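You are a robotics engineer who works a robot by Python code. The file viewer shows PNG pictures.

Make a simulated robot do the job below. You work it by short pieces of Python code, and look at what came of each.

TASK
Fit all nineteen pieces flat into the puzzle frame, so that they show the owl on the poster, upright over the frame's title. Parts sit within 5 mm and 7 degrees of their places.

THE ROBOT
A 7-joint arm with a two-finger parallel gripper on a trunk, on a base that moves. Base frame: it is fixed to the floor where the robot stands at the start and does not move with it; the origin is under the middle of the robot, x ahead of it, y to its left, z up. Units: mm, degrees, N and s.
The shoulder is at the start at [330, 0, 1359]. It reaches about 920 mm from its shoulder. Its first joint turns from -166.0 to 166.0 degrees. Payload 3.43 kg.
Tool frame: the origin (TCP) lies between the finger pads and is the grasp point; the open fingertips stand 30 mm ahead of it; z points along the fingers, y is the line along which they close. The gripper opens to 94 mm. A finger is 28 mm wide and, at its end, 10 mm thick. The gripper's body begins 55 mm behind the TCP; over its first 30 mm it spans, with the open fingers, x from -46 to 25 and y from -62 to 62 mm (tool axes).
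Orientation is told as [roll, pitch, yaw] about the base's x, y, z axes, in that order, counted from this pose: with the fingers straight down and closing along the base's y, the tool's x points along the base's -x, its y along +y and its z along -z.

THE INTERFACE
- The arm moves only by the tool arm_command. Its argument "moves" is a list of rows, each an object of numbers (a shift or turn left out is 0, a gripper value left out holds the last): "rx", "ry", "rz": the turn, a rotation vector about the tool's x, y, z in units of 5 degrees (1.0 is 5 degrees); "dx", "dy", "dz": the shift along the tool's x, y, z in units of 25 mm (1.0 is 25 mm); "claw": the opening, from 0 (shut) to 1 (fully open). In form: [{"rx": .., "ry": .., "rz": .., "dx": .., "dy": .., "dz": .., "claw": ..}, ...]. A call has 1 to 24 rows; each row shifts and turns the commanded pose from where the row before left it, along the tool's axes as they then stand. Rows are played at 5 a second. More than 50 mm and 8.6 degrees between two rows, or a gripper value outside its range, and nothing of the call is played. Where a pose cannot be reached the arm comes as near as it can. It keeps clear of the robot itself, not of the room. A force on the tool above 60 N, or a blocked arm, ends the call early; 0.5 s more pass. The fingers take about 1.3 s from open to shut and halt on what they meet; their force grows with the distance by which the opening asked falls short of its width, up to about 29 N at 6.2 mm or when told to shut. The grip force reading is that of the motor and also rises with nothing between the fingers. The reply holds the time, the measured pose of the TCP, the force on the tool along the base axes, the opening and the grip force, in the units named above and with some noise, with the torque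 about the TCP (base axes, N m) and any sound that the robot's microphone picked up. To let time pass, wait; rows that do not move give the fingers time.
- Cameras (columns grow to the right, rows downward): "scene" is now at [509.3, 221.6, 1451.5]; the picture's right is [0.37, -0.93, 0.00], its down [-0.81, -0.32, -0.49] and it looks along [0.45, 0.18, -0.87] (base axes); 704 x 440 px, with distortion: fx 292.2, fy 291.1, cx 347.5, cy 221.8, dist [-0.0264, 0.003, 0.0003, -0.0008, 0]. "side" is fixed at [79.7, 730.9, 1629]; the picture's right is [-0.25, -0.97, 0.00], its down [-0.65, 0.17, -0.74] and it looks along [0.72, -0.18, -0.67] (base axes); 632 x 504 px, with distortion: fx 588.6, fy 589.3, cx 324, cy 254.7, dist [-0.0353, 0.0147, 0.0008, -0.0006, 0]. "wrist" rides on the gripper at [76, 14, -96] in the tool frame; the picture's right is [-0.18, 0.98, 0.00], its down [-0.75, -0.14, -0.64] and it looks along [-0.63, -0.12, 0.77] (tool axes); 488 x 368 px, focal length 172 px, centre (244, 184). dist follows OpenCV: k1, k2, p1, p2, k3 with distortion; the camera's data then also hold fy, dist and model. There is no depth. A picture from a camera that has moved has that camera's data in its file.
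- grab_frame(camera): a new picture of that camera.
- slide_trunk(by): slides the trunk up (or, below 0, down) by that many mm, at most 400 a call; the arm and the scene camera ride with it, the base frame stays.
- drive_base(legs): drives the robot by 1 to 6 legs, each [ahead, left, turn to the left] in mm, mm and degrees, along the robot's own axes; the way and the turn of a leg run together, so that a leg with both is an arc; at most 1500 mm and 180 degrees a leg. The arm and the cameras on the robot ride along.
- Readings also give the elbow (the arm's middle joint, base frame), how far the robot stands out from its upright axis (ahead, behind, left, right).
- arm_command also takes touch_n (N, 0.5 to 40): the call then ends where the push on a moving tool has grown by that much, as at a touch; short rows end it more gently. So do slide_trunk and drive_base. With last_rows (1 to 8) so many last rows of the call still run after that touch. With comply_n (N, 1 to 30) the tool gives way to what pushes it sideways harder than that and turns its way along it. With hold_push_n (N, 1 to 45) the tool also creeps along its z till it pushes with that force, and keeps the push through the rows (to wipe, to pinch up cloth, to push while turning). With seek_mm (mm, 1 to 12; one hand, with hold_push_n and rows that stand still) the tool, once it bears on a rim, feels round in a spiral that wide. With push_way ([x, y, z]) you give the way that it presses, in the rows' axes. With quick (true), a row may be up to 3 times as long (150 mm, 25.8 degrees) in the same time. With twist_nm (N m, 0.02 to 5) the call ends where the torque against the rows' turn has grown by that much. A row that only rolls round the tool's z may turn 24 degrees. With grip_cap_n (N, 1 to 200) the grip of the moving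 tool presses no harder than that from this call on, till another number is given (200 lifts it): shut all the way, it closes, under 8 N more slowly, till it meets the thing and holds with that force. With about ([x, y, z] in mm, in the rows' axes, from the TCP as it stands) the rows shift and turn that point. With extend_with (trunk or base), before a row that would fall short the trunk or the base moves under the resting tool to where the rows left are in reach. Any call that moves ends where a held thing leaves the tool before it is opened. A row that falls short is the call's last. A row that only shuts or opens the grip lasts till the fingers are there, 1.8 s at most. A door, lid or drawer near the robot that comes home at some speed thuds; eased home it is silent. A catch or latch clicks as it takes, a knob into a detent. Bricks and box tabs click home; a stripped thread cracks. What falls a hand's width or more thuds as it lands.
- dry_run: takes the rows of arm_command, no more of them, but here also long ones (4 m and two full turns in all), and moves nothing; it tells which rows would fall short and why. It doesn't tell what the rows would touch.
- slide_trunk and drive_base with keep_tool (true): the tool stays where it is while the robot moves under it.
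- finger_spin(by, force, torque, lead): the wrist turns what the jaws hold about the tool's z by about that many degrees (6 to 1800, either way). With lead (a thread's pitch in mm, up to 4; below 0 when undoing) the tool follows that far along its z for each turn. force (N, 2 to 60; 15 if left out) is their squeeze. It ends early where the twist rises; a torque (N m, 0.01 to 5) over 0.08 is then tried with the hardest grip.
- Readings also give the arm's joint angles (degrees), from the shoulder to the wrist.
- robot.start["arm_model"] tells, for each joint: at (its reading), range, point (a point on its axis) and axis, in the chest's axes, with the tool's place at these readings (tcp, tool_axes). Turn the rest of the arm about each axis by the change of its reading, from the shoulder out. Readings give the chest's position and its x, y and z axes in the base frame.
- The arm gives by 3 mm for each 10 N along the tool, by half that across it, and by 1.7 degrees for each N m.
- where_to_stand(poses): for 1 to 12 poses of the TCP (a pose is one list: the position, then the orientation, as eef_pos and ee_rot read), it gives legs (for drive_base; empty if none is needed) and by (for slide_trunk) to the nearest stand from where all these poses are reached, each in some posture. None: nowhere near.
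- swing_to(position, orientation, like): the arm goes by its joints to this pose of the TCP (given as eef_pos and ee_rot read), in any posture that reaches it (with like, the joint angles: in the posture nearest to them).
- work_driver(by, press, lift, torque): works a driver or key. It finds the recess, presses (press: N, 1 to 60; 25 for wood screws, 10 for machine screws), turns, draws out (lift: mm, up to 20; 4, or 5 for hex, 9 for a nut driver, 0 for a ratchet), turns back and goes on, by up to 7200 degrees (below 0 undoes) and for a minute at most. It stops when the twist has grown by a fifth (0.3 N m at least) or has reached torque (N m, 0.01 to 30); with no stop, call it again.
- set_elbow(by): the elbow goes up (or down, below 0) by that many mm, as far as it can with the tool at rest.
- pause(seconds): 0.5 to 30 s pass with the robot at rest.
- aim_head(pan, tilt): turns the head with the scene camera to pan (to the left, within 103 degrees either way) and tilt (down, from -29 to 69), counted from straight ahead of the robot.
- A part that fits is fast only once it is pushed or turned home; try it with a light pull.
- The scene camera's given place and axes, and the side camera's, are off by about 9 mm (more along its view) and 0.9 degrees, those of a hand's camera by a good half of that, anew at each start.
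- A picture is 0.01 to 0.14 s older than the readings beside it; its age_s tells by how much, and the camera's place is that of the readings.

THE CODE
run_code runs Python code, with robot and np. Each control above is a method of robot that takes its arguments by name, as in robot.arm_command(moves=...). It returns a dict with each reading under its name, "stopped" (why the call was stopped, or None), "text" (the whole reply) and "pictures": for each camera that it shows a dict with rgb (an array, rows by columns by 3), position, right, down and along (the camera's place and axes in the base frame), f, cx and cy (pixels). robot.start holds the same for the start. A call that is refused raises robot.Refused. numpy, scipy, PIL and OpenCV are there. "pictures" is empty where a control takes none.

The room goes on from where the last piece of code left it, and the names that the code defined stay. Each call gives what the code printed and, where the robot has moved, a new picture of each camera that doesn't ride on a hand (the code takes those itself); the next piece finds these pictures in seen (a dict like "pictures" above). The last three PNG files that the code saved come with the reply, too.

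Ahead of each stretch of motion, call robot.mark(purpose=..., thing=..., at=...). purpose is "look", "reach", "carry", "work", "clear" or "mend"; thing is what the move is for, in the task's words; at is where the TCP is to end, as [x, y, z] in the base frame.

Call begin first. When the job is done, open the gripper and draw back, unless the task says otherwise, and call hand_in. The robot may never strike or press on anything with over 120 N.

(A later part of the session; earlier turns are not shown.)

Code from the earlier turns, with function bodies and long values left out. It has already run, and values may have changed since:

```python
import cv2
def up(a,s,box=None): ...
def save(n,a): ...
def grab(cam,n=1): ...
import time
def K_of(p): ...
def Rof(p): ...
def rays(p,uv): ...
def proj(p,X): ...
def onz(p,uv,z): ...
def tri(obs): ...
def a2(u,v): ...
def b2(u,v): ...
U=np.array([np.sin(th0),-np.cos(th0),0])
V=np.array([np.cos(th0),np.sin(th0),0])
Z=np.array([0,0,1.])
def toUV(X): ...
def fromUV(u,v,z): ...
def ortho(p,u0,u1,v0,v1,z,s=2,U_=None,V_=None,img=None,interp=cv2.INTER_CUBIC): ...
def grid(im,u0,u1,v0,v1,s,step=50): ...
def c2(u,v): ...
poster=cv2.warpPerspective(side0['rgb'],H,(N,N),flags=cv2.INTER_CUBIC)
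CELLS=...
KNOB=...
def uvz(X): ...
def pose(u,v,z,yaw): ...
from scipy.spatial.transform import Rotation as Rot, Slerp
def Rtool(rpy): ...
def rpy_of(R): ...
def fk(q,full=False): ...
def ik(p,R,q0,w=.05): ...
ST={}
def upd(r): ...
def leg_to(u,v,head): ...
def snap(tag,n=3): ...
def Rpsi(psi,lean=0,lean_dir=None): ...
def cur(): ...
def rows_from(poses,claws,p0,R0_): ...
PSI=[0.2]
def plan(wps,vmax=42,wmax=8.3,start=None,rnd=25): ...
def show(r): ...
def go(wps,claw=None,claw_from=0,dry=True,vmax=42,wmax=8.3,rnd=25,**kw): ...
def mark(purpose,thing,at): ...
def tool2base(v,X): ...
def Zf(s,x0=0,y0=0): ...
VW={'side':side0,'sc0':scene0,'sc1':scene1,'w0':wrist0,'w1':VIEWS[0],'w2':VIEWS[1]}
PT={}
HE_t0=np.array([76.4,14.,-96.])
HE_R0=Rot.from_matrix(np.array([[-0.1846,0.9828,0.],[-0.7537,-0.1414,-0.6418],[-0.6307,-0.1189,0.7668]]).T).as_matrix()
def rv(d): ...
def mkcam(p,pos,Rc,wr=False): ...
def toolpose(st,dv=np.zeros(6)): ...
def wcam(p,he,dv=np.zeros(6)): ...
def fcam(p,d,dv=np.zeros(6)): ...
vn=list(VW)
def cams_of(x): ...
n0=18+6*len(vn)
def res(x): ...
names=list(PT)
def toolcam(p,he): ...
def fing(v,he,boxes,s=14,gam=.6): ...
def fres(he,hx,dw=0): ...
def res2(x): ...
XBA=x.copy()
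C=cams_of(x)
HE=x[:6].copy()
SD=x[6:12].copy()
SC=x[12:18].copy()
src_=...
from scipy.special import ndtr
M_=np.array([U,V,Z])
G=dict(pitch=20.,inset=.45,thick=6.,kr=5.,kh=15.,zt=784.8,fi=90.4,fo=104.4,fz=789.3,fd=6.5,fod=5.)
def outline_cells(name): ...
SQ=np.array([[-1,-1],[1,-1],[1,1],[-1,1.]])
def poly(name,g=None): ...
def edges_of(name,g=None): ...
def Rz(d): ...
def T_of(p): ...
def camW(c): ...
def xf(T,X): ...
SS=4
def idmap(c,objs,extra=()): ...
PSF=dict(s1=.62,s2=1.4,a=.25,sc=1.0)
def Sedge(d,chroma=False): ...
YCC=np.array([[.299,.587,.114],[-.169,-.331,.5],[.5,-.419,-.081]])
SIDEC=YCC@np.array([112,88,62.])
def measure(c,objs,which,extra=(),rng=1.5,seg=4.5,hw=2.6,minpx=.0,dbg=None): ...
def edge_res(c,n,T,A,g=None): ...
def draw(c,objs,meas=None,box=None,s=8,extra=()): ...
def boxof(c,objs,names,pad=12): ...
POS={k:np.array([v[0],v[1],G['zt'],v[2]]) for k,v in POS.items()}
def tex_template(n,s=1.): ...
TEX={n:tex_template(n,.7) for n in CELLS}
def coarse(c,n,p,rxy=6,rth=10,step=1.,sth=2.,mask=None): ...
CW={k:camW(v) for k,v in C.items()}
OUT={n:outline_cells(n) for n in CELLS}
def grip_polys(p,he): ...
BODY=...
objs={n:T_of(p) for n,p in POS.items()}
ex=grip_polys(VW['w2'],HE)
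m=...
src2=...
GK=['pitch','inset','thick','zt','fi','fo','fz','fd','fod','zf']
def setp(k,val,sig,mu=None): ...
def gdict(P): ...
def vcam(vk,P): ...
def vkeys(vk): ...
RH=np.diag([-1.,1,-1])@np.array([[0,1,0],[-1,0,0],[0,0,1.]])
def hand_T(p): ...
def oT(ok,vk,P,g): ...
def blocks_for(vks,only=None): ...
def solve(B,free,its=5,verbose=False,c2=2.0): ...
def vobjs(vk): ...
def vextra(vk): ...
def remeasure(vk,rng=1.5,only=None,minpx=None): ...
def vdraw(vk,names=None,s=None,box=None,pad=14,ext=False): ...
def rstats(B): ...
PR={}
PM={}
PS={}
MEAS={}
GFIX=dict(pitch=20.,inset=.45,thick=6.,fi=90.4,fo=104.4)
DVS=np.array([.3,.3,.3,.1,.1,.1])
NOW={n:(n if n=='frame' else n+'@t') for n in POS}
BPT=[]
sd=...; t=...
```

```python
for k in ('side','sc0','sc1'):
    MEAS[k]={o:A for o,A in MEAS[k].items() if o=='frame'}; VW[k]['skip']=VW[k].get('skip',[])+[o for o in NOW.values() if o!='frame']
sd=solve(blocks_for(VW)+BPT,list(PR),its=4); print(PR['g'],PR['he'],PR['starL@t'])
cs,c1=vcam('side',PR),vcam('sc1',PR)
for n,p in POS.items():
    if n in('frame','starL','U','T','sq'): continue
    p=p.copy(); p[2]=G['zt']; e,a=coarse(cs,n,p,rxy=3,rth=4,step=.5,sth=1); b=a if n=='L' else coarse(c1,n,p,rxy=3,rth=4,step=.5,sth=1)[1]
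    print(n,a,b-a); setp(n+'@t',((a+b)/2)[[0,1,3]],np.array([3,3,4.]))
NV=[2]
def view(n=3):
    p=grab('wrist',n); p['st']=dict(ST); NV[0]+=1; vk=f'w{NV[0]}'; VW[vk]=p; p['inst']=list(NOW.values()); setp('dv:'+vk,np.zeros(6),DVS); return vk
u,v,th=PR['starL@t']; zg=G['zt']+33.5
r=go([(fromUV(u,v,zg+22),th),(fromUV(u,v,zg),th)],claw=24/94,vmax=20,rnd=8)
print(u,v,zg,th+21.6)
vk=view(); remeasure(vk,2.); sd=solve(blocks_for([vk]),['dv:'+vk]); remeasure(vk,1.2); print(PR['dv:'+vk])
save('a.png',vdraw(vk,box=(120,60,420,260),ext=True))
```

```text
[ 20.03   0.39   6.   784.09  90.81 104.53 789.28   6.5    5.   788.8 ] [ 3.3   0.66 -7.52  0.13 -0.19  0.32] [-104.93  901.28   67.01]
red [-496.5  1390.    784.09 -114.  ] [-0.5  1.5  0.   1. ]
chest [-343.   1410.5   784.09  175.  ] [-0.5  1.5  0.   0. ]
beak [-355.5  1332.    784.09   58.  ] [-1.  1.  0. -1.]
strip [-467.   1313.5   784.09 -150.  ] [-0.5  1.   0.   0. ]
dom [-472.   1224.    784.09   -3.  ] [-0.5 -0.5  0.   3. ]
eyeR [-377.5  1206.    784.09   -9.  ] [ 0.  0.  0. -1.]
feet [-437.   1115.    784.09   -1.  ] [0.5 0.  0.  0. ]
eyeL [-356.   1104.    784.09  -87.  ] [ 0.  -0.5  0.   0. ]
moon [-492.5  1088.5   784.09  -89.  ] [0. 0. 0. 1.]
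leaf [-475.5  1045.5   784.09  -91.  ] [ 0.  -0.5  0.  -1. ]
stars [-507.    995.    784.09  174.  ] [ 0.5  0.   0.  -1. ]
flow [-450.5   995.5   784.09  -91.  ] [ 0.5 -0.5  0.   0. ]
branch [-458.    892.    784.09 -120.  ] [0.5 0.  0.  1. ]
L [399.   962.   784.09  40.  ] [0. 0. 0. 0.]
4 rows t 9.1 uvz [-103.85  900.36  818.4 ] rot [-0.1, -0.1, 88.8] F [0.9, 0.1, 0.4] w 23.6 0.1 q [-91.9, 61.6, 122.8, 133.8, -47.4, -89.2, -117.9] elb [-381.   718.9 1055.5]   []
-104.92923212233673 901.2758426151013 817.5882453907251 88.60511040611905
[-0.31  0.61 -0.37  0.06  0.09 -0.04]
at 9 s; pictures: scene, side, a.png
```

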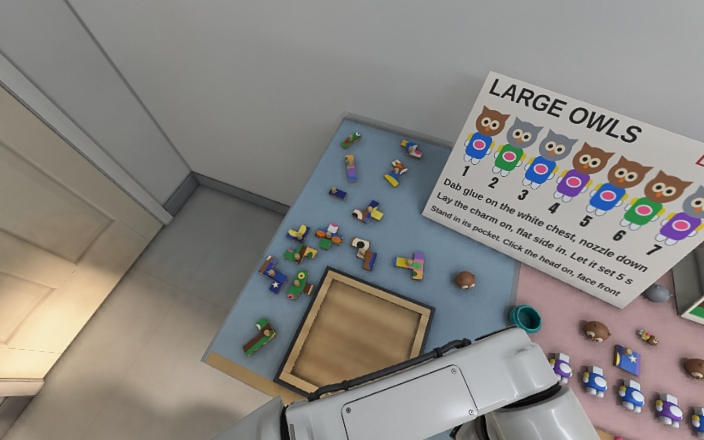

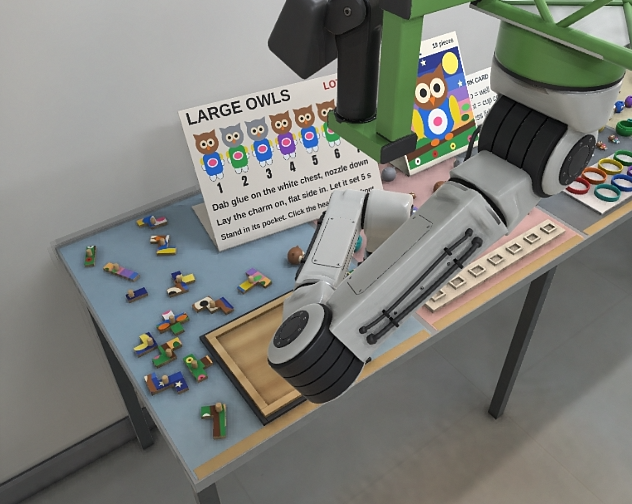

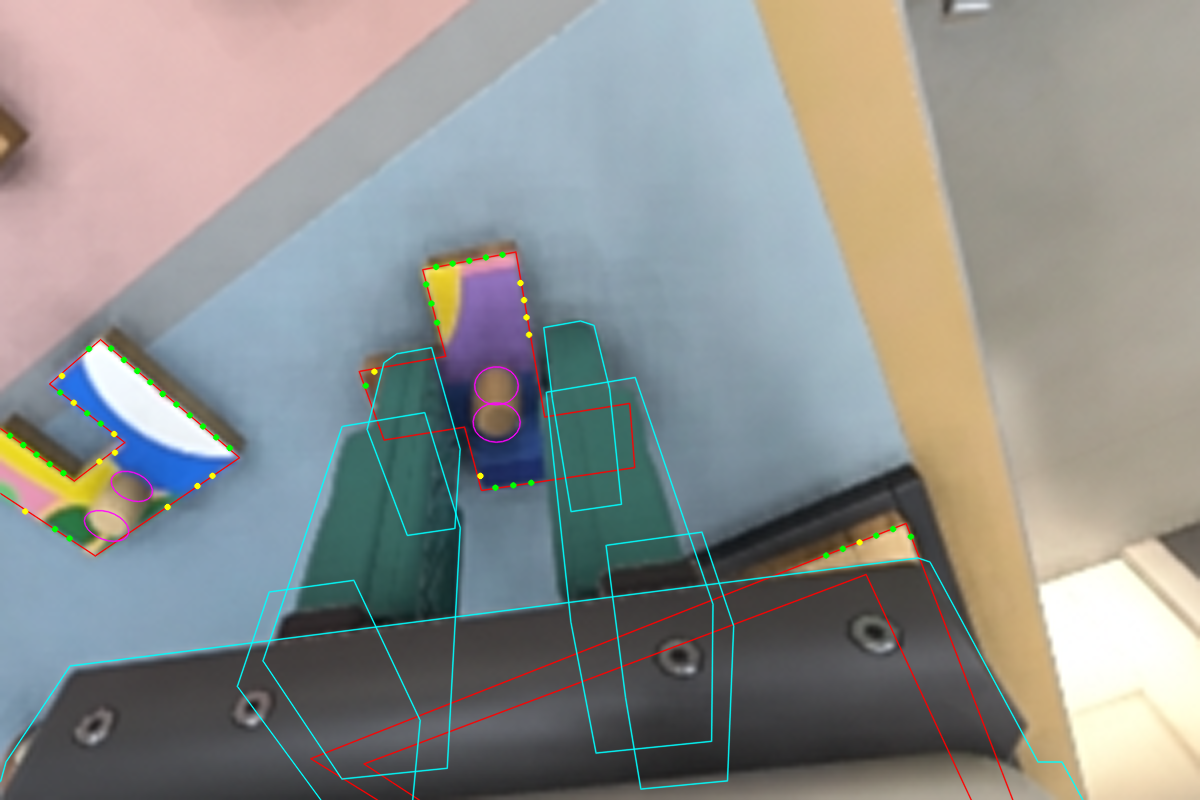

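```python
DVS=np.array([.8,.8,.8,.13,.13,.13])
for k in VW:
    if k[0]=='w': PS['dv:'+k]=DVS.copy()
sd=solve(blocks_for(VW)+BPT,list(PR),its=4); print(PR['g'],PR['he'],PR['starL@t'])
def vpose(vk):
    tp,R=toolpose(VW[vk]['st'],PR['dv:'+vk]); return M_@tp,rpy_of(R)
def fkpose(st):
    x,y,h=st['robot x, y, heading']; p,R=fk(st['joint angles']); return p,R
for k in('w1','w2','w3'):
    st=VW[k]['st']; v=VW[k]; Rc=Rof(v).T; Rt=Rc@HE_R0.T; pc=v['position']-Rt@HE_t0; p,R=fkpose(st)
    print(k,'vis',*vpose(k),'sd',sd['dv:'+k],'\n  read',M_@st['eef_pos'],st['ee_rot'],'\n  cam',M_@pc,rpy_of(Rt),'\n  fk',M_@(Rz(21.7)@p+[627,315.8,1249.5]),rpy_of(Rz(21.7)@R),'chest',st['chest position'])
r=robot.grab_frame(camera='wrist'); print({k:v for k,v in r.items() if k!='pictures'})
print(robot.dry_run(moves=[dict(dx=40)]))
```

```text
[ 20.03   0.41   6.   783.59  90.83 104.55 788.86   6.5    5.   788.8 ] [ 3.05  0.42 -6.81  0.07 -0.12  0.28] [-104.61  901.49   67.16]
w1 vis [  50.25 1092.85  989.88] [-0.1  -0.04 21.72] sd [0.56 0.59 0.53 0.09 0.11 0.09] 
  read [  50.86 1092.82  989.6 ] [0.0, -0.1, 21.8] 
  cam [  52.97 1091.97  989.23] [-0.05 -0.01 21.82] 
  fk [  52.92 1091.66  989.24] [-0.02 -0.02 21.76] chest [627.7, 315.6, 1250.1]
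w2 vis [-92.63 921.95 848.68] [ 0.26  0.18 83.53] sd [0.48 0.48 0.48 0.11 0.09 0.08] 
  read [-93.56 921.99 848.6 ] [0.2, 0.2, 83.5] 
  cam [-91.54 921.78 849.6 ] [ 0.16  0.13 83.51] 
  fk [-92.19 921.77 850.56] [ 0.22  0.08 83.43] chest [625.8, 315.8, 1249.0]
w3 vis [-103.94  900.32  818.09] [-0.02 -0.15 88.81] sd [0.5  0.49 0.48 0.11 0.08 0.09] 
  read [-103.85  900.36  818.4 ] [-0.1, -0.1, 88.8] 
  cam [-102.41  898.44  819.74] [-0.01 -0.18 89.01] 
  fk [-103.63  900.03  820.  ] [-0.11 -0.29 88.85] chest [625.8, 315.8, 1249.0]
{'stopped': None, 'text': 'taken', 'taken': ''}
{'stopped': None, 'text': 'would fall short: row 1 (row 1: the arm is stretched; short by 237.0 mm and 0.0 degrees; no clear posture reaches the last pose from here; it does with the base 0.0 mm ahead and -300.0 to the left; with extend_with the robot looks for a place from which the rows are in reach)', 'would fall short': 'row 1 (row 1: the arm is stretched; short by 237.0 mm and 0.0 degrees; no clear posture reaches the last pose from here; it does with the base 0.0 mm ahead and -300.0 to the left; with extend_with the robot looks for a place from which the rows are in reach)', 'pictures': {}}
at 9 s; pictures: scene, side
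```

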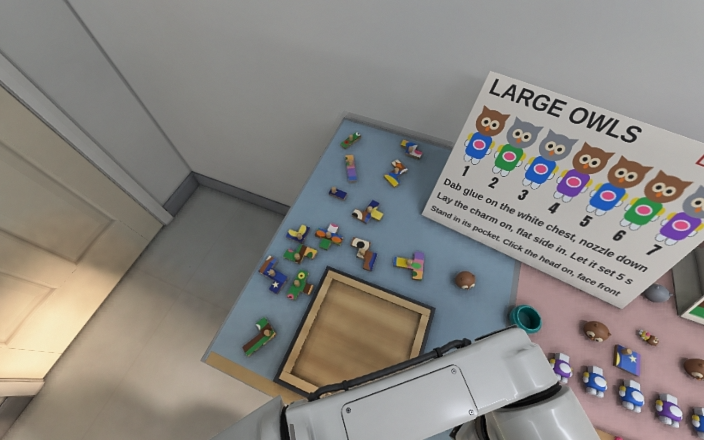

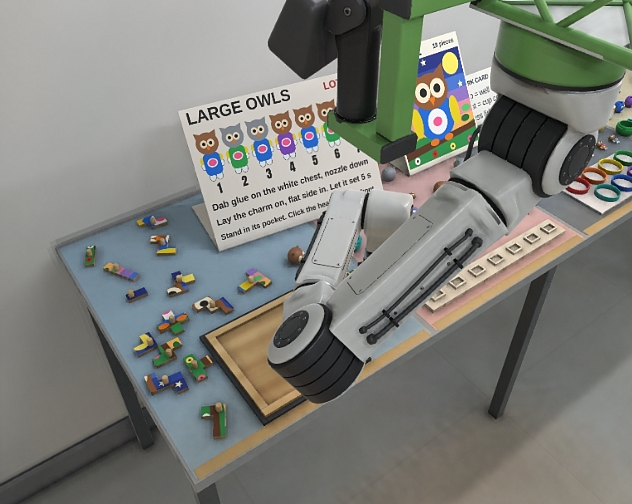

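```python
def vtool(vk):
    return toolpose(VW[vk]['st'],PR['dv:'+vk])
def hand_from(vk,T):
    tp,R=vtool(vk); Rh=R.T@M_.T@T[0]; t=R.T@(M_.T@T[1]-tp); Q=RH.T@Rh
    th=np.degrees(np.arctan2(Q[1,0],Q[0,0])); w=np.degrees(Rot.from_matrix(Q@Rz(-th)).as_rotvec())
    return np.r_[t,th,w[:2]]
h=hand_from('w3',vobjs('w3')['starL']); print(h)
r=upd(robot.arm_command(moves=[dict(dx=h[0]/25,dy=h[1]/25,dz=(h[2]-33)/25),dict(claw=0)])); show(r); print(r['text'])
setp('starL@h',[0,0,33,h[3],h[4],h[5]],np.array([1.5,1,1,2,.3,.3])); NOW['starL']='starL@h'
vk=view(5)
for rng in(2.,1.2):
    remeasure(vk,rng); sd=solve(blocks_for([vk]),['dv:'+vk,'starL@h'])
print(vpose(vk),PR['starL@h'],sd); print(hand_from(vk,oT('starL@t',vk,PR,G)))
save('a.png',vdraw(vk,['starL'],ext=True))
```

```text
[-0.99 -0.81 34.51 -0.05 -0.15  0.02]
t 10.0 uvz [-104.54  902.14  818.  ] rot [-0.1, -0.1, 88.8] F [0.6, -0.3, 1.3] w 8.8 28.6 q [-91.8, 61.5, 122.8, 133.5, -47.4, -89.1, -117.7] elb [-376.4  718.2 1052.6]   []
time: 10.0
eef_pos: [800.3, 429.3, 818.0]
ee_rot: [-0.1, -0.1, 88.8]
contact_force: [0.6, -0.3, 1.3]
torque: [-0.02, 0.0, -0.04]
gripper_width: 8.8
gripper_force: 28.6
joint angles: [-91.8, 61.5, 122.8, 133.5, -47.4, -89.1, -117.7]
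elbow: [529.2, 614.3, 1052.6]
joints allow a turn about the tool's z of: [100.0, -100.0]
trunk travel left (down, up): [-444.0, 166.0]
robot x, y, heading: [320.5, 191.7, 21.7]
stands out: [628.0, 450.0, 400.0, 322.0]
chest position: [625.7, 315.8, 1249.0]
chest axes: [[0.9285, 0.3712, -0.0001], [-0.3712, 0.9285, -0.0001], [0.0001, 0.0001, 1.0]]
head pan, tilt: [21.6, 60.7]
(array([-104.24,  901.11,  816.91]), array([-0.  , -0.13, 88.82])) [-0.57 -0.44 33.51  0.28 -0.17  0.14] {'dv:w4': array([0.13, 0.14, 0.13, 0.11, 0.05, 0.06]), 'starL@h': array([0.2 , 0.1 , 0.41, 0.23, 0.28, 0.28])}
[-0.41 -0.21 33.33 -0.06 -0.13  0.  ]
at 10 s; pictures: scene, side, a.png
```

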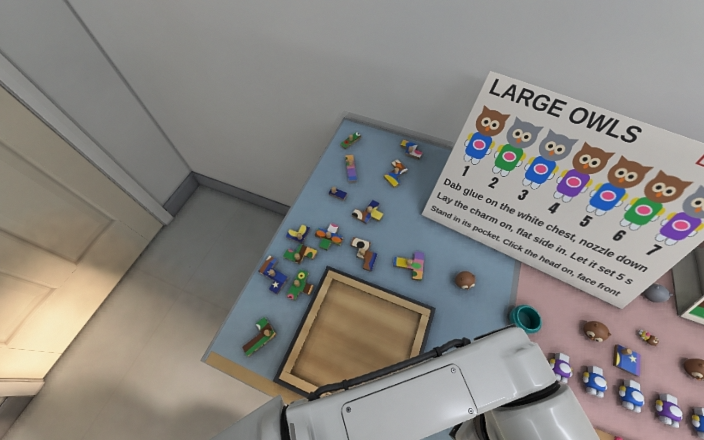

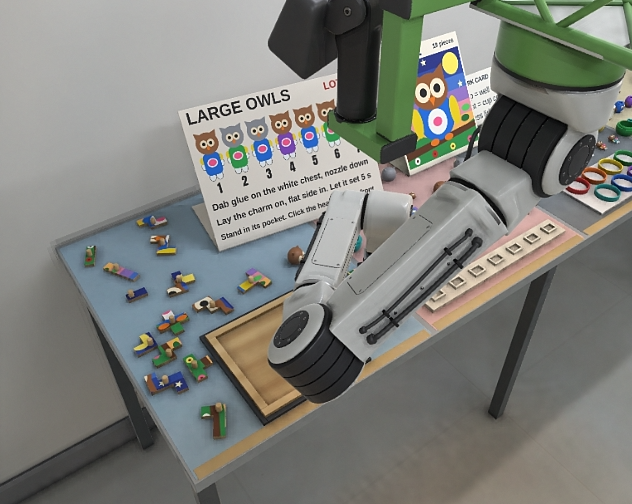

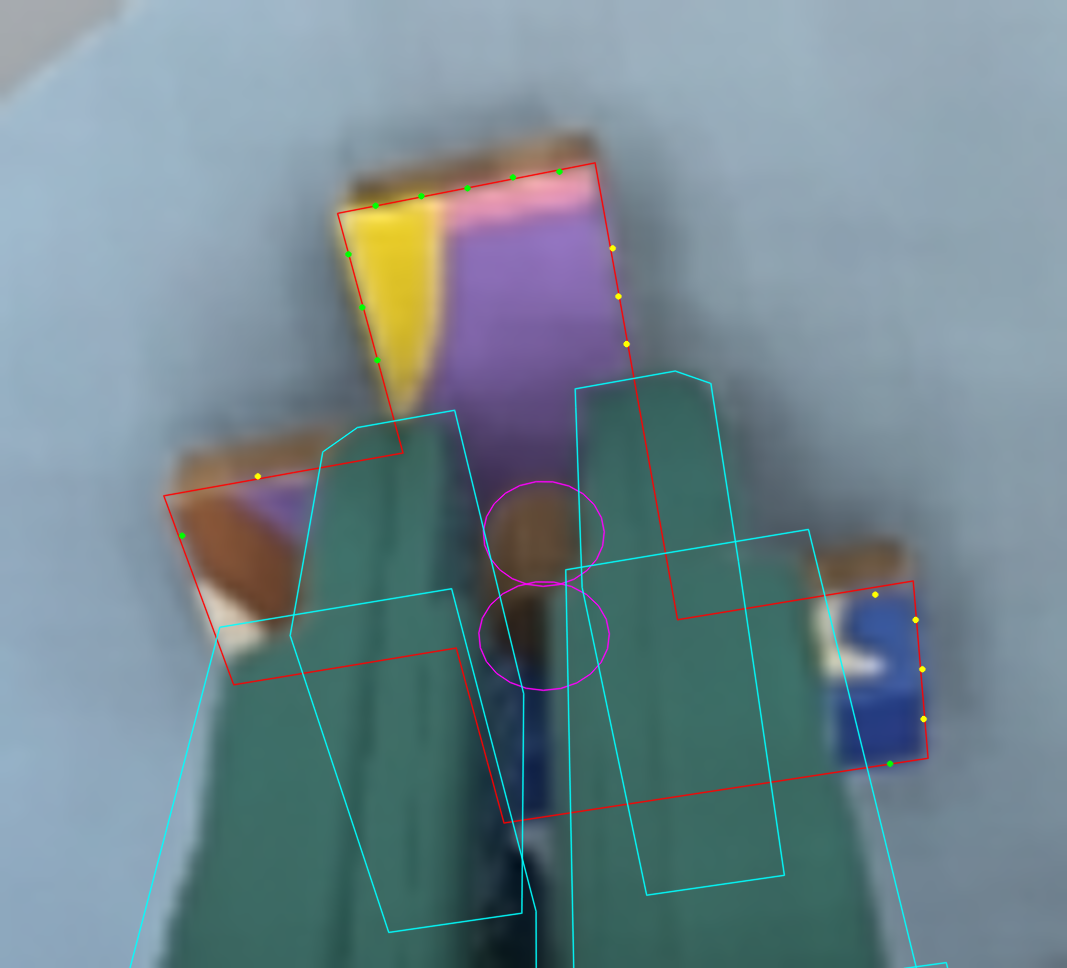

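```python
LASTV=['w4']
def cur():
    vk=LASTV[0]
    if vk and VW[vk]['st']['time']==ST['time']: return vtool(vk)
    return np.array(ST['eef_pos'],float),Rtool(ST['ee_rot'])
def view(n=3):
    p=grab('wrist',n); p['st']=dict(ST); NV[0]+=1; vk=f'w{NV[0]}'; VW[vk]=p; p['inst']=list(NOW.values()); setp('dv:'+vk,np.zeros(6),DVS); LASTV[0]=vk; return vk
def nominal(n,off=(0,0,0)):
    r,c=KNOB[n]; f=PR['frame']; xy=Rz(f[2])@[(c-4)*20.+off[0],(4-r)*20.+off[1],0]
    return np.array([f[0]+xy[0],f[1]+xy[1],f[2]+off[2]])
def in_frame(n,T):
    f=PR['frame']; r,c=KNOB[n]; d=Rz(-f[2])@(T[1]-[f[0],f[1],0]); th=np.degrees(np.arctan2(T[0][1,0],T[0][0,0]))-f[2]
    return np.array([d[0]-(c-4)*20,d[1]-(4-r)*20,(th+180)%360-180,T[1][2]])
def tool_for(n,ztop,off=(0,0,0),near=0,tilt=None):
    u,v,th=nominal(n,off); h=PR[NOW[n]]
    Rp=Rz(th); Rh,t=hand_T(h if tilt else np.r_[h[:4],0,0]); R=M_.T@Rp@Rh.T; p=M_.T@[u,v,ztop]-R@t
    psi=rpy_of(R)[2]-21.6; psi+=360*np.round((near-psi)/360)
    return p,psi,np.degrees(Rot.from_matrix(R@Rpsi(psi).T).as_rotvec())
ZT=858
def above(w,z): return (np.r_[w[0][:2],z],)+tuple(w[1:])
tg=tool_for('starL',G['fz']+10); print(uvz(tg[0]),tg[1:])
mark('carry','puzzle piece with the left star',tool_for('starL',G['fz'])[0])
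p0,_=cur()
r=go([(np.r_[p0[:2],ZT-8],PSI[0]),above(tg,ZT-8),tg],rnd=20)
vk=view(5)
for rng in(2.5,1.2):
    remeasure(vk,rng); sd=solve(blocks_for([vk,'w4']),['dv:'+vk,'starL@h'])
print(vpose(vk),PR['starL@h'],sd); print(in_frame('starL',vobjs(vk)['starL'])); print(rstats(blocks_for([vk])))
save('a.png',vdraw(vk,s=3)); save('b.png',vdraw(vk,['starL'],pad=30))
```

```text
[-359.9  958.5  832.4] (np.float64(-0.3030647634629169), array([0., 0., 0.]))
11 rows t 12.7 uvz [-359.05  957.73  830.6 ] rot [0.3, -0.1, 21.5] F [-0.1, 0.3, -0.5] w 8.8 28.8 q [-96.9, 86.4, 121.7, 102.6, -78.0, -60.1, -9.7] elb [-433.3  685.7 1209.6]   []
(array([-360.82,  957.8 ,  830.88]), array([ 0.27, -0.32, 21.69])) [-0.57 -0.41 33.46  0.48 -0.12  0.2 ] {'dv:w5': array([0.04, 0.04, 0.04, 0.02, 0.03, 0.01]), 'starL@h': array([0.17, 0.1 , 0.36, 0.2 , 0.27, 0.26])}
[ -1.11  -0.51   0.59 797.43]
{('w5', 'moon@t'): (6, 0.47), ('w5', 'leaf@t'): (11, 1.75), ('w5', 'stars@t'): (20, 1.11), ('w5', 'flow@t'): (21, 0.61), ('w5', 'branch@t'): (16, 1.41), ('w5', 'U@t'): (9, 2.29), ('w5', 'starL@h'): (14, 0.5), ('w5', 'frame'): (191, 0.73)}
at 13 s; pictures: scene, side, a.png, b.png
```

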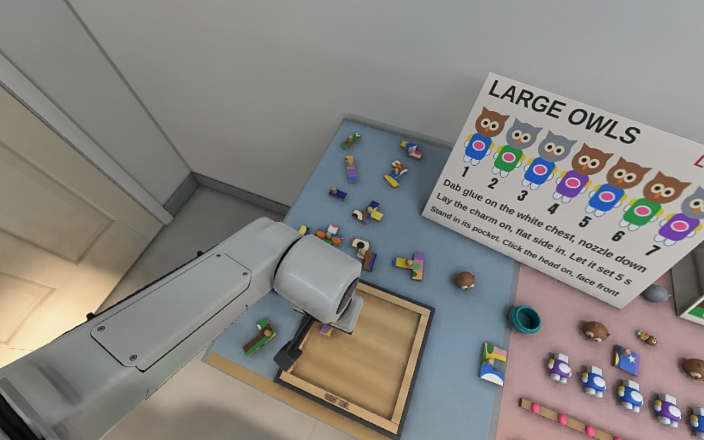

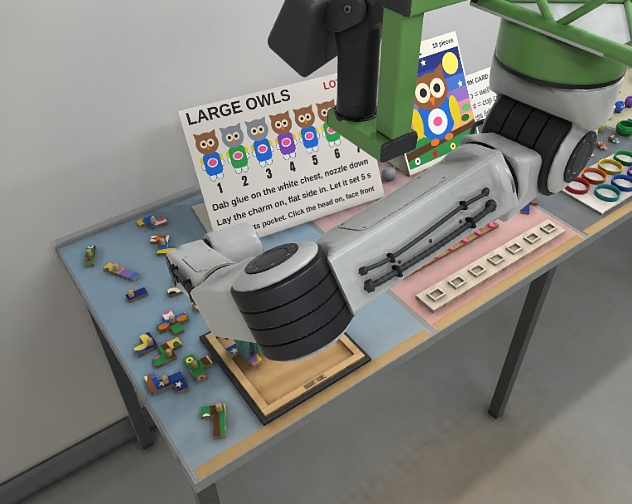

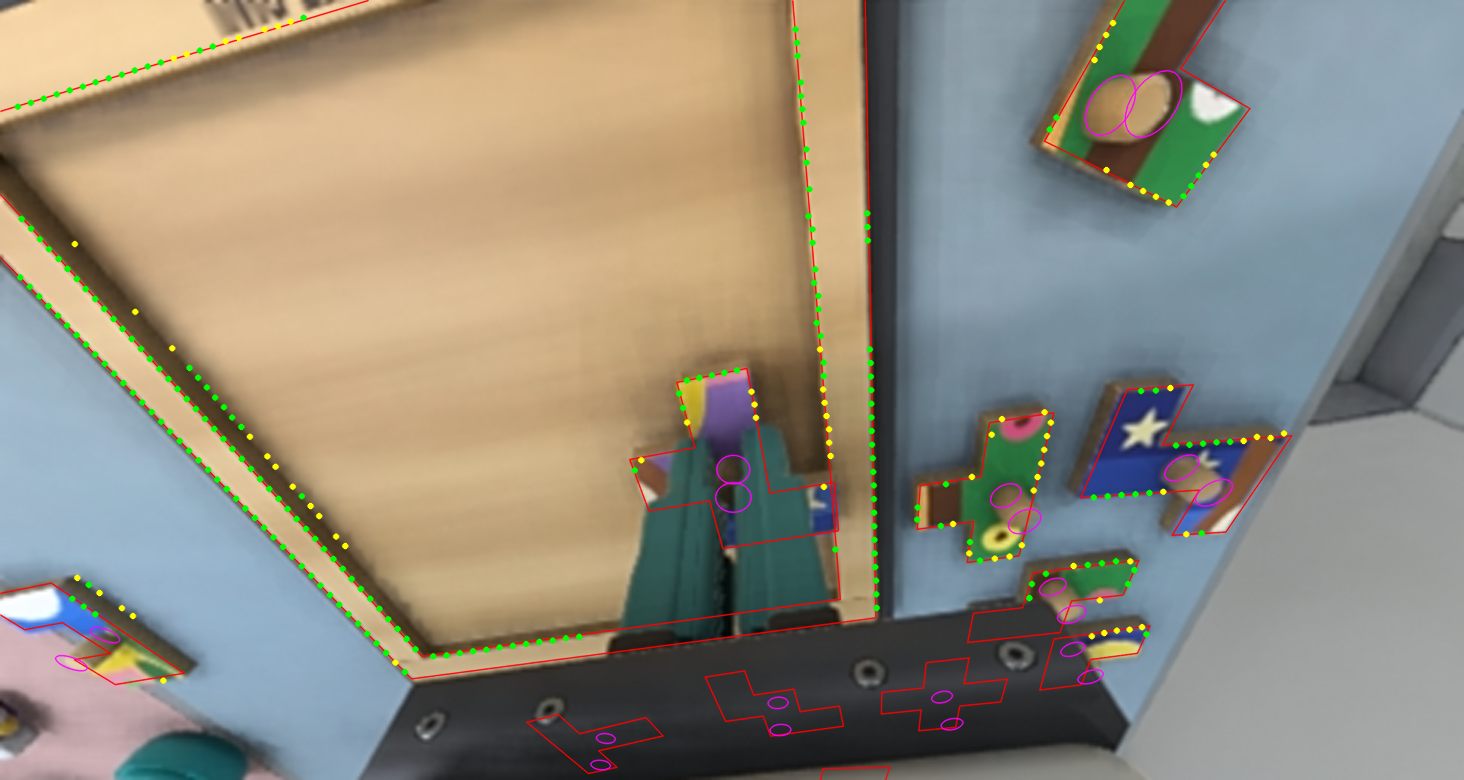

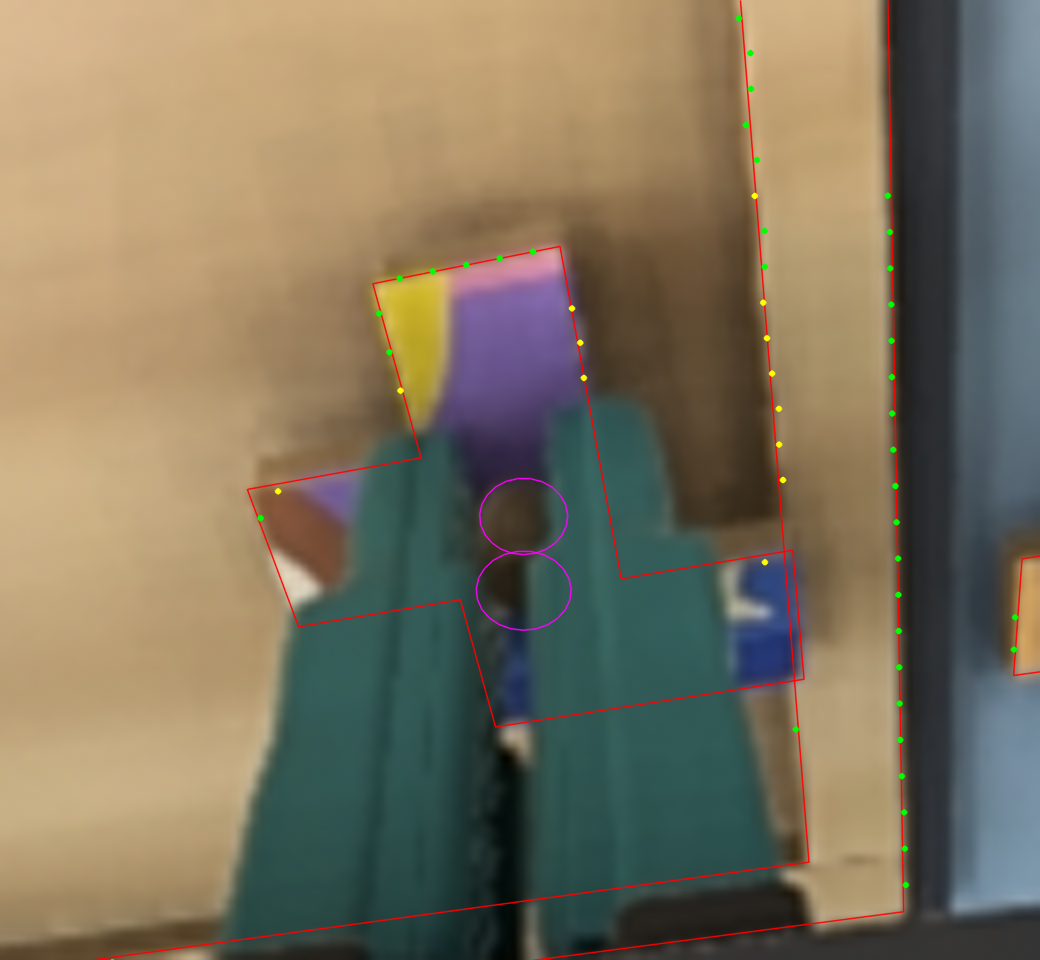

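```python
PM['g'][GK.index('pitch')]=20; PS['g'][0]=.03
for rng in (2.,1.2):
    sd=solve(blocks_for(VW)+BPT,list(PR),its=4)
    for k in VW:
        if k[0]=='w' and k!='w0': remeasure(k,rng)
sd=solve(blocks_for(VW)+BPT,list(PR),its=4)
for k in ['g','he','frame','starL@h','starL@t','U@t','dv:w5']: print(k,PR[k],sd[k])
print(in_frame('starL',vobjs('w5')['starL']))
def report(vk,oks=None):
    c=vcam(vk,PR); g=gdict(PR)
    for ok,A in MEAS[vk].items():
        if oks and ok not in oks: continue
        r=-edge_res(c,ok.split('@')[0],oT(ok,vk,PR,g),A,g); s=[]
        for j,b in sorted(set(zip(A[:,0],A[:,2]))):
            k=(A[:,0]==j)&(A[:,2]==b); s.append(f"{int(j)}{'b' if b else ''}:n{k.sum()} {np.median(r[k]):+.2f}±{r[k].std():.2f} w{A[k,10].mean():.0f}")
        print(vk,ok,' | '.join(s))
for k in('w2','w3','w4','w5'): report(k)
save('a.png',vdraw('w5',box=(0,0,160,130))); save('b.png',vdraw('w5',box=(280,0,440,220)))
```

```text
g [ 20.03   0.46   7.2  784.09  91.12 104.3  789.21   7.79   5.   788.8 ] [0.02 0.02 0.09 0.63 0.11 0.12 0.62 0.09 1.5  5.  ]
he [ 3.04  0.41 -7.13  0.14 -0.1   0.27] [0.37 0.23 0.52 0.08 0.08 0.07]
frame [-298.88  938.47    0.  ] [0.41 0.46 0.08]
starL@h [-0.36 -0.32 33.05  0.64 -0.08  0.16] [0.33 0.15 0.57 0.22 0.27 0.26]
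starL@t [-104.37  901.21   67.33] [0.39 0.42 0.18]
U@t [-77.24 995.28 -88.31] [0.38 0.42 0.13]
dv:w5 [ 0.34  1.01  0.8   0.12  0.1  -0.2 ] [0.49 0.44 0.38 0.07 0.08 0.06]
[ -0.92   0.35   0.34 798.34]
w2 U@t 0:n1 -0.92±0.00 w-2 | 1:n7 +0.03±0.07 w3 | 2:n2 -0.34±0.33 w1 | 3:n4 +0.08±0.07 w-4 | 4:n2 -0.28±0.31 w1 | 5:n4 -0.02±0.04 w4 | 6:n2 +0.02±0.04 w1 | 7:n3 +0.26±0.17 w-4
w2 starL@t 0:n4 -0.18±0.28 w3 | 1:n6 +0.21±0.14 w-1 | 2:n4 -0.03±0.03 w2 | 3:n3 +0.04±0.06 w-0 | 4:n4 +0.07±0.08 w3 | 5:n2 -0.03±0.12 w-1 | 6:n3 +0.04±0.21 w-3 | 8:n2 -0.02±0.03 w-3 | 9:n3 +0.16±0.17 w-1
w2 frame 1:n11 +0.35±0.08 w-5 | 2:n15 +0.27±0.55 w1 | 4:n19 +0.06±0.12 w-1 | 5:n15 +0.09±0.13 w3
w3 U@t 0:n3 +0.02±0.03 w-2 | 1:n10 +0.03±0.12 w5 | 1b:n1 -0.06±0.00 w5 | 2:n2 -0.22±0.31 w0 | 3:n5 +0.01±0.02 w-5 | 4:n2 -0.21±0.32 w1 | 5:n5 -0.03±0.04 w5 | 5b:n5 -0.06±0.03 w5 | 6:n3 +0.42±0.22 w0 | 7:n4 +0.16±0.20 w-5
w3 starL@t 1:n4 -0.12±0.10 w0 | 2:n5 +0.00±0.06 w3 | 3:n3 +0.11±0.07 w-1 | 5:n1 -0.24±0.00 w-2 | 7:n1 -0.54±0.00 w-1 | 8:n3 -0.07±0.06 w-4
w3 frame 4:n1 -0.06±0.00 w-1 | 5:n5 -0.06±0.02 w4
w4 U@t 0:n3 +0.01±0.08 w-2 | 1:n10 +0.02±0.10 w5 | 1b:n1 -0.07±0.00 w5 | 2:n2 -0.28±0.26 w0 | 3:n5 +0.02±0.01 w-5 | 4:n1 -0.03±0.00 w1 | 5:n5 +0.00±0.02 w6 | 5b:n5 -0.11±0.08 w6 | 6:n3 +0.45±0.18 w0 | 7:n5 -0.09±0.20 w-6
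w4 starL@h 0:n1 -0.59±0.00 w4 | 1:n3 +0.11±0.09 w0 | 2:n5 +0.02±0.10 w3 | 3:n3 +0.01±0.02 w-2 | 4:n2 -0.40±0.56 w4 | 5:n1 -0.32±0.00 w-2 | 8:n1 -0.01±0.00 w-4 | 9:n3 -0.23±0.13 w-1
w4 frame 4:n1 -0.09±0.00 w-1 | 5:n5 -0.05±0.06 w4
w5 moon@t 2:n1 -0.01±0.00 w-5 | 3:n5 +0.12±0.18 w4
w5 leaf@t 2:n2 -0.09±0.00 w-5 | 3:n6 +0.01±0.41 w4 | 4:n1 -0.51±0.00 w4
w5 stars@t 0:n6 -0.38±0.07 w-4 | 1:n2 -0.31±0.01 w6 | 1b:n2 -0.08±0.00 w6 | 2:n2 -0.24±0.00 w-4 | 3:n6 +0.07±0.11 w-6 | 4:n9 -0.10±0.19 w4 | 5:n2 -0.33±0.04 w-6 | 6:n4 -0.11±0.14 w3 | 7:n8 -0.17±0.26 w5 | 7b:n3 +0.43±0.11 w5
w5 flow@t 0:n5 +0.23±0.19 w-4 | 1:n3 +0.52±0.20 w4 | 2:n3 -0.01±0.05 w3 | 3:n2 -0.36±0.61 w4 | 4:n3 +0.03±0.04 w2 | 5:n2 +0.01±0.04 w-4 | 6:n2 +0.04±0.04 w3 | 7:n1 +0.04±0.00 w-4
w5 branch@t 0:n8 +0.20±0.12 w-6 | 1:n2 -0.04±0.06 w-4 | 2:n5 -0.02±0.07 w-6 | 4:n9 +0.06±0.62 w4 | 5:n10 -0.03±0.25 w2
w5 U@t 0:n3 +0.04±0.03 w6 | 0b:n7 +0.21±0.11 w6 | 1:n2 -0.20±0.01 w3 | 3:n2 +0.14±0.10 w-3 | 7:n1 +0.11±0.00 w-3
w5 starL@h 0:n1 -0.82±0.00 w4 | 1:n3 +0.12±0.10 w0 | 2:n5 +0.05±0.03 w3 | 3:n3 +0.22±0.01 w-2 | 4:n1 -0.63±0.00 w4 | 5:n1 -0.27±0.00 w-2
w5 frame 0:n11 -0.44±0.09 w4 | 1:n45 +0.12±0.11 w7 | 1b:n43 +0.03±0.16 w7 | 2:n17 -0.13±0.18 w4 | 3:n34 -0.45±0.63 w1 | 5:n42 +0.12±0.05 w-5 | 7:n44 -0.10±0.10 w-1
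at 13 s; pictures: a.png, b.png
```

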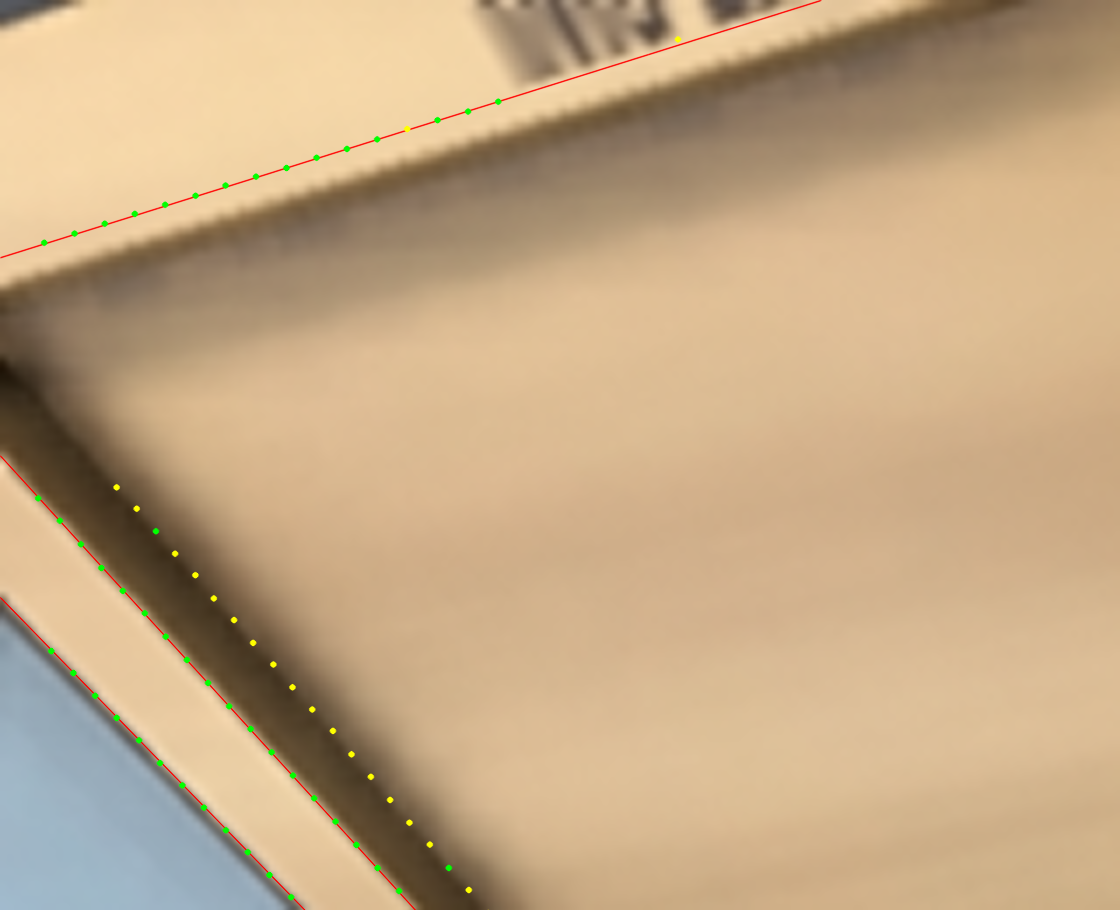

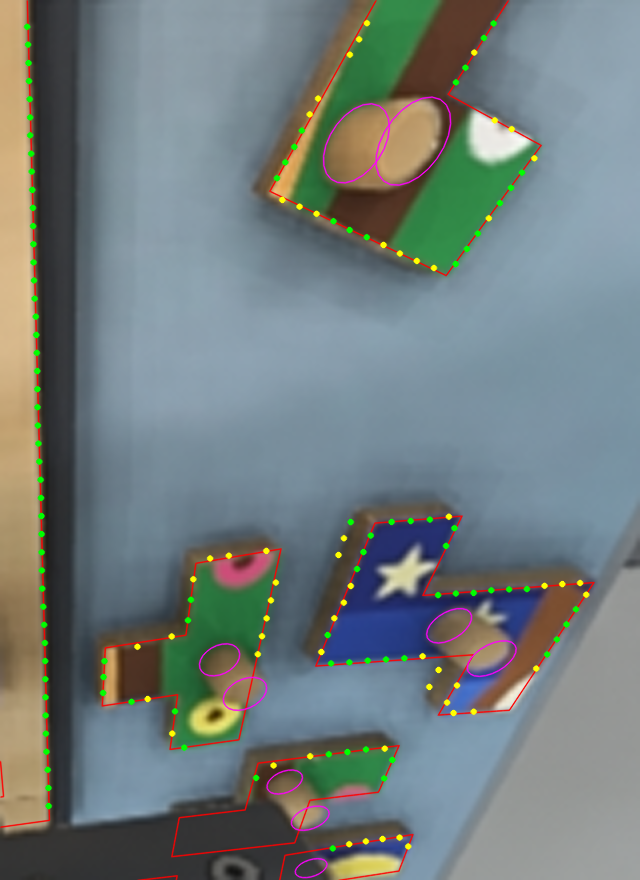

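```python
def orthoW(c,u0,u1,v0,v1,z,s): return ortho(c,u0,u1,v0,v1,z,s,np.array([1.,0,0]),np.array([0,1.,0]))
def fview(vk,z=None,s=5,m=118,pieces=False):
    f=PR['frame']; c=vcam(vk,PR); B=(f[0]-m,f[0]+m,f[1]-m,f[1]+m); im=orthoW(c,*B,z or G['fz'],s).copy()
    px=lambda X:np.int32(np.round(np.c_[(X[:,0]-B[0])*s-.5,(B[3]-X[:,1])*s-.5]*16))
    T=oT('frame',vk,PR,G)
    for k in('fi','fo'): cv2.polylines(im,[px(xf(T,np.c_[SQ*G[k],np.zeros(4)]))],True,(255,0,0),1,cv2.LINE_AA,4)
    if pieces:
        for n,T in vobjs(vk).items():
            if n!='frame': cv2.polylines(im,[px(xf(T,np.c_[poly(n),np.zeros(len(poly(n)))]))],True,(255,0,255),1,cv2.LINE_AA,4)
    return im
save('a.png',fview('w5')); save('b.png',fview('side')); save('c.png',fview('w2'))
```

```text
at 13 s; pictures: a.png, b.png, c.png
```

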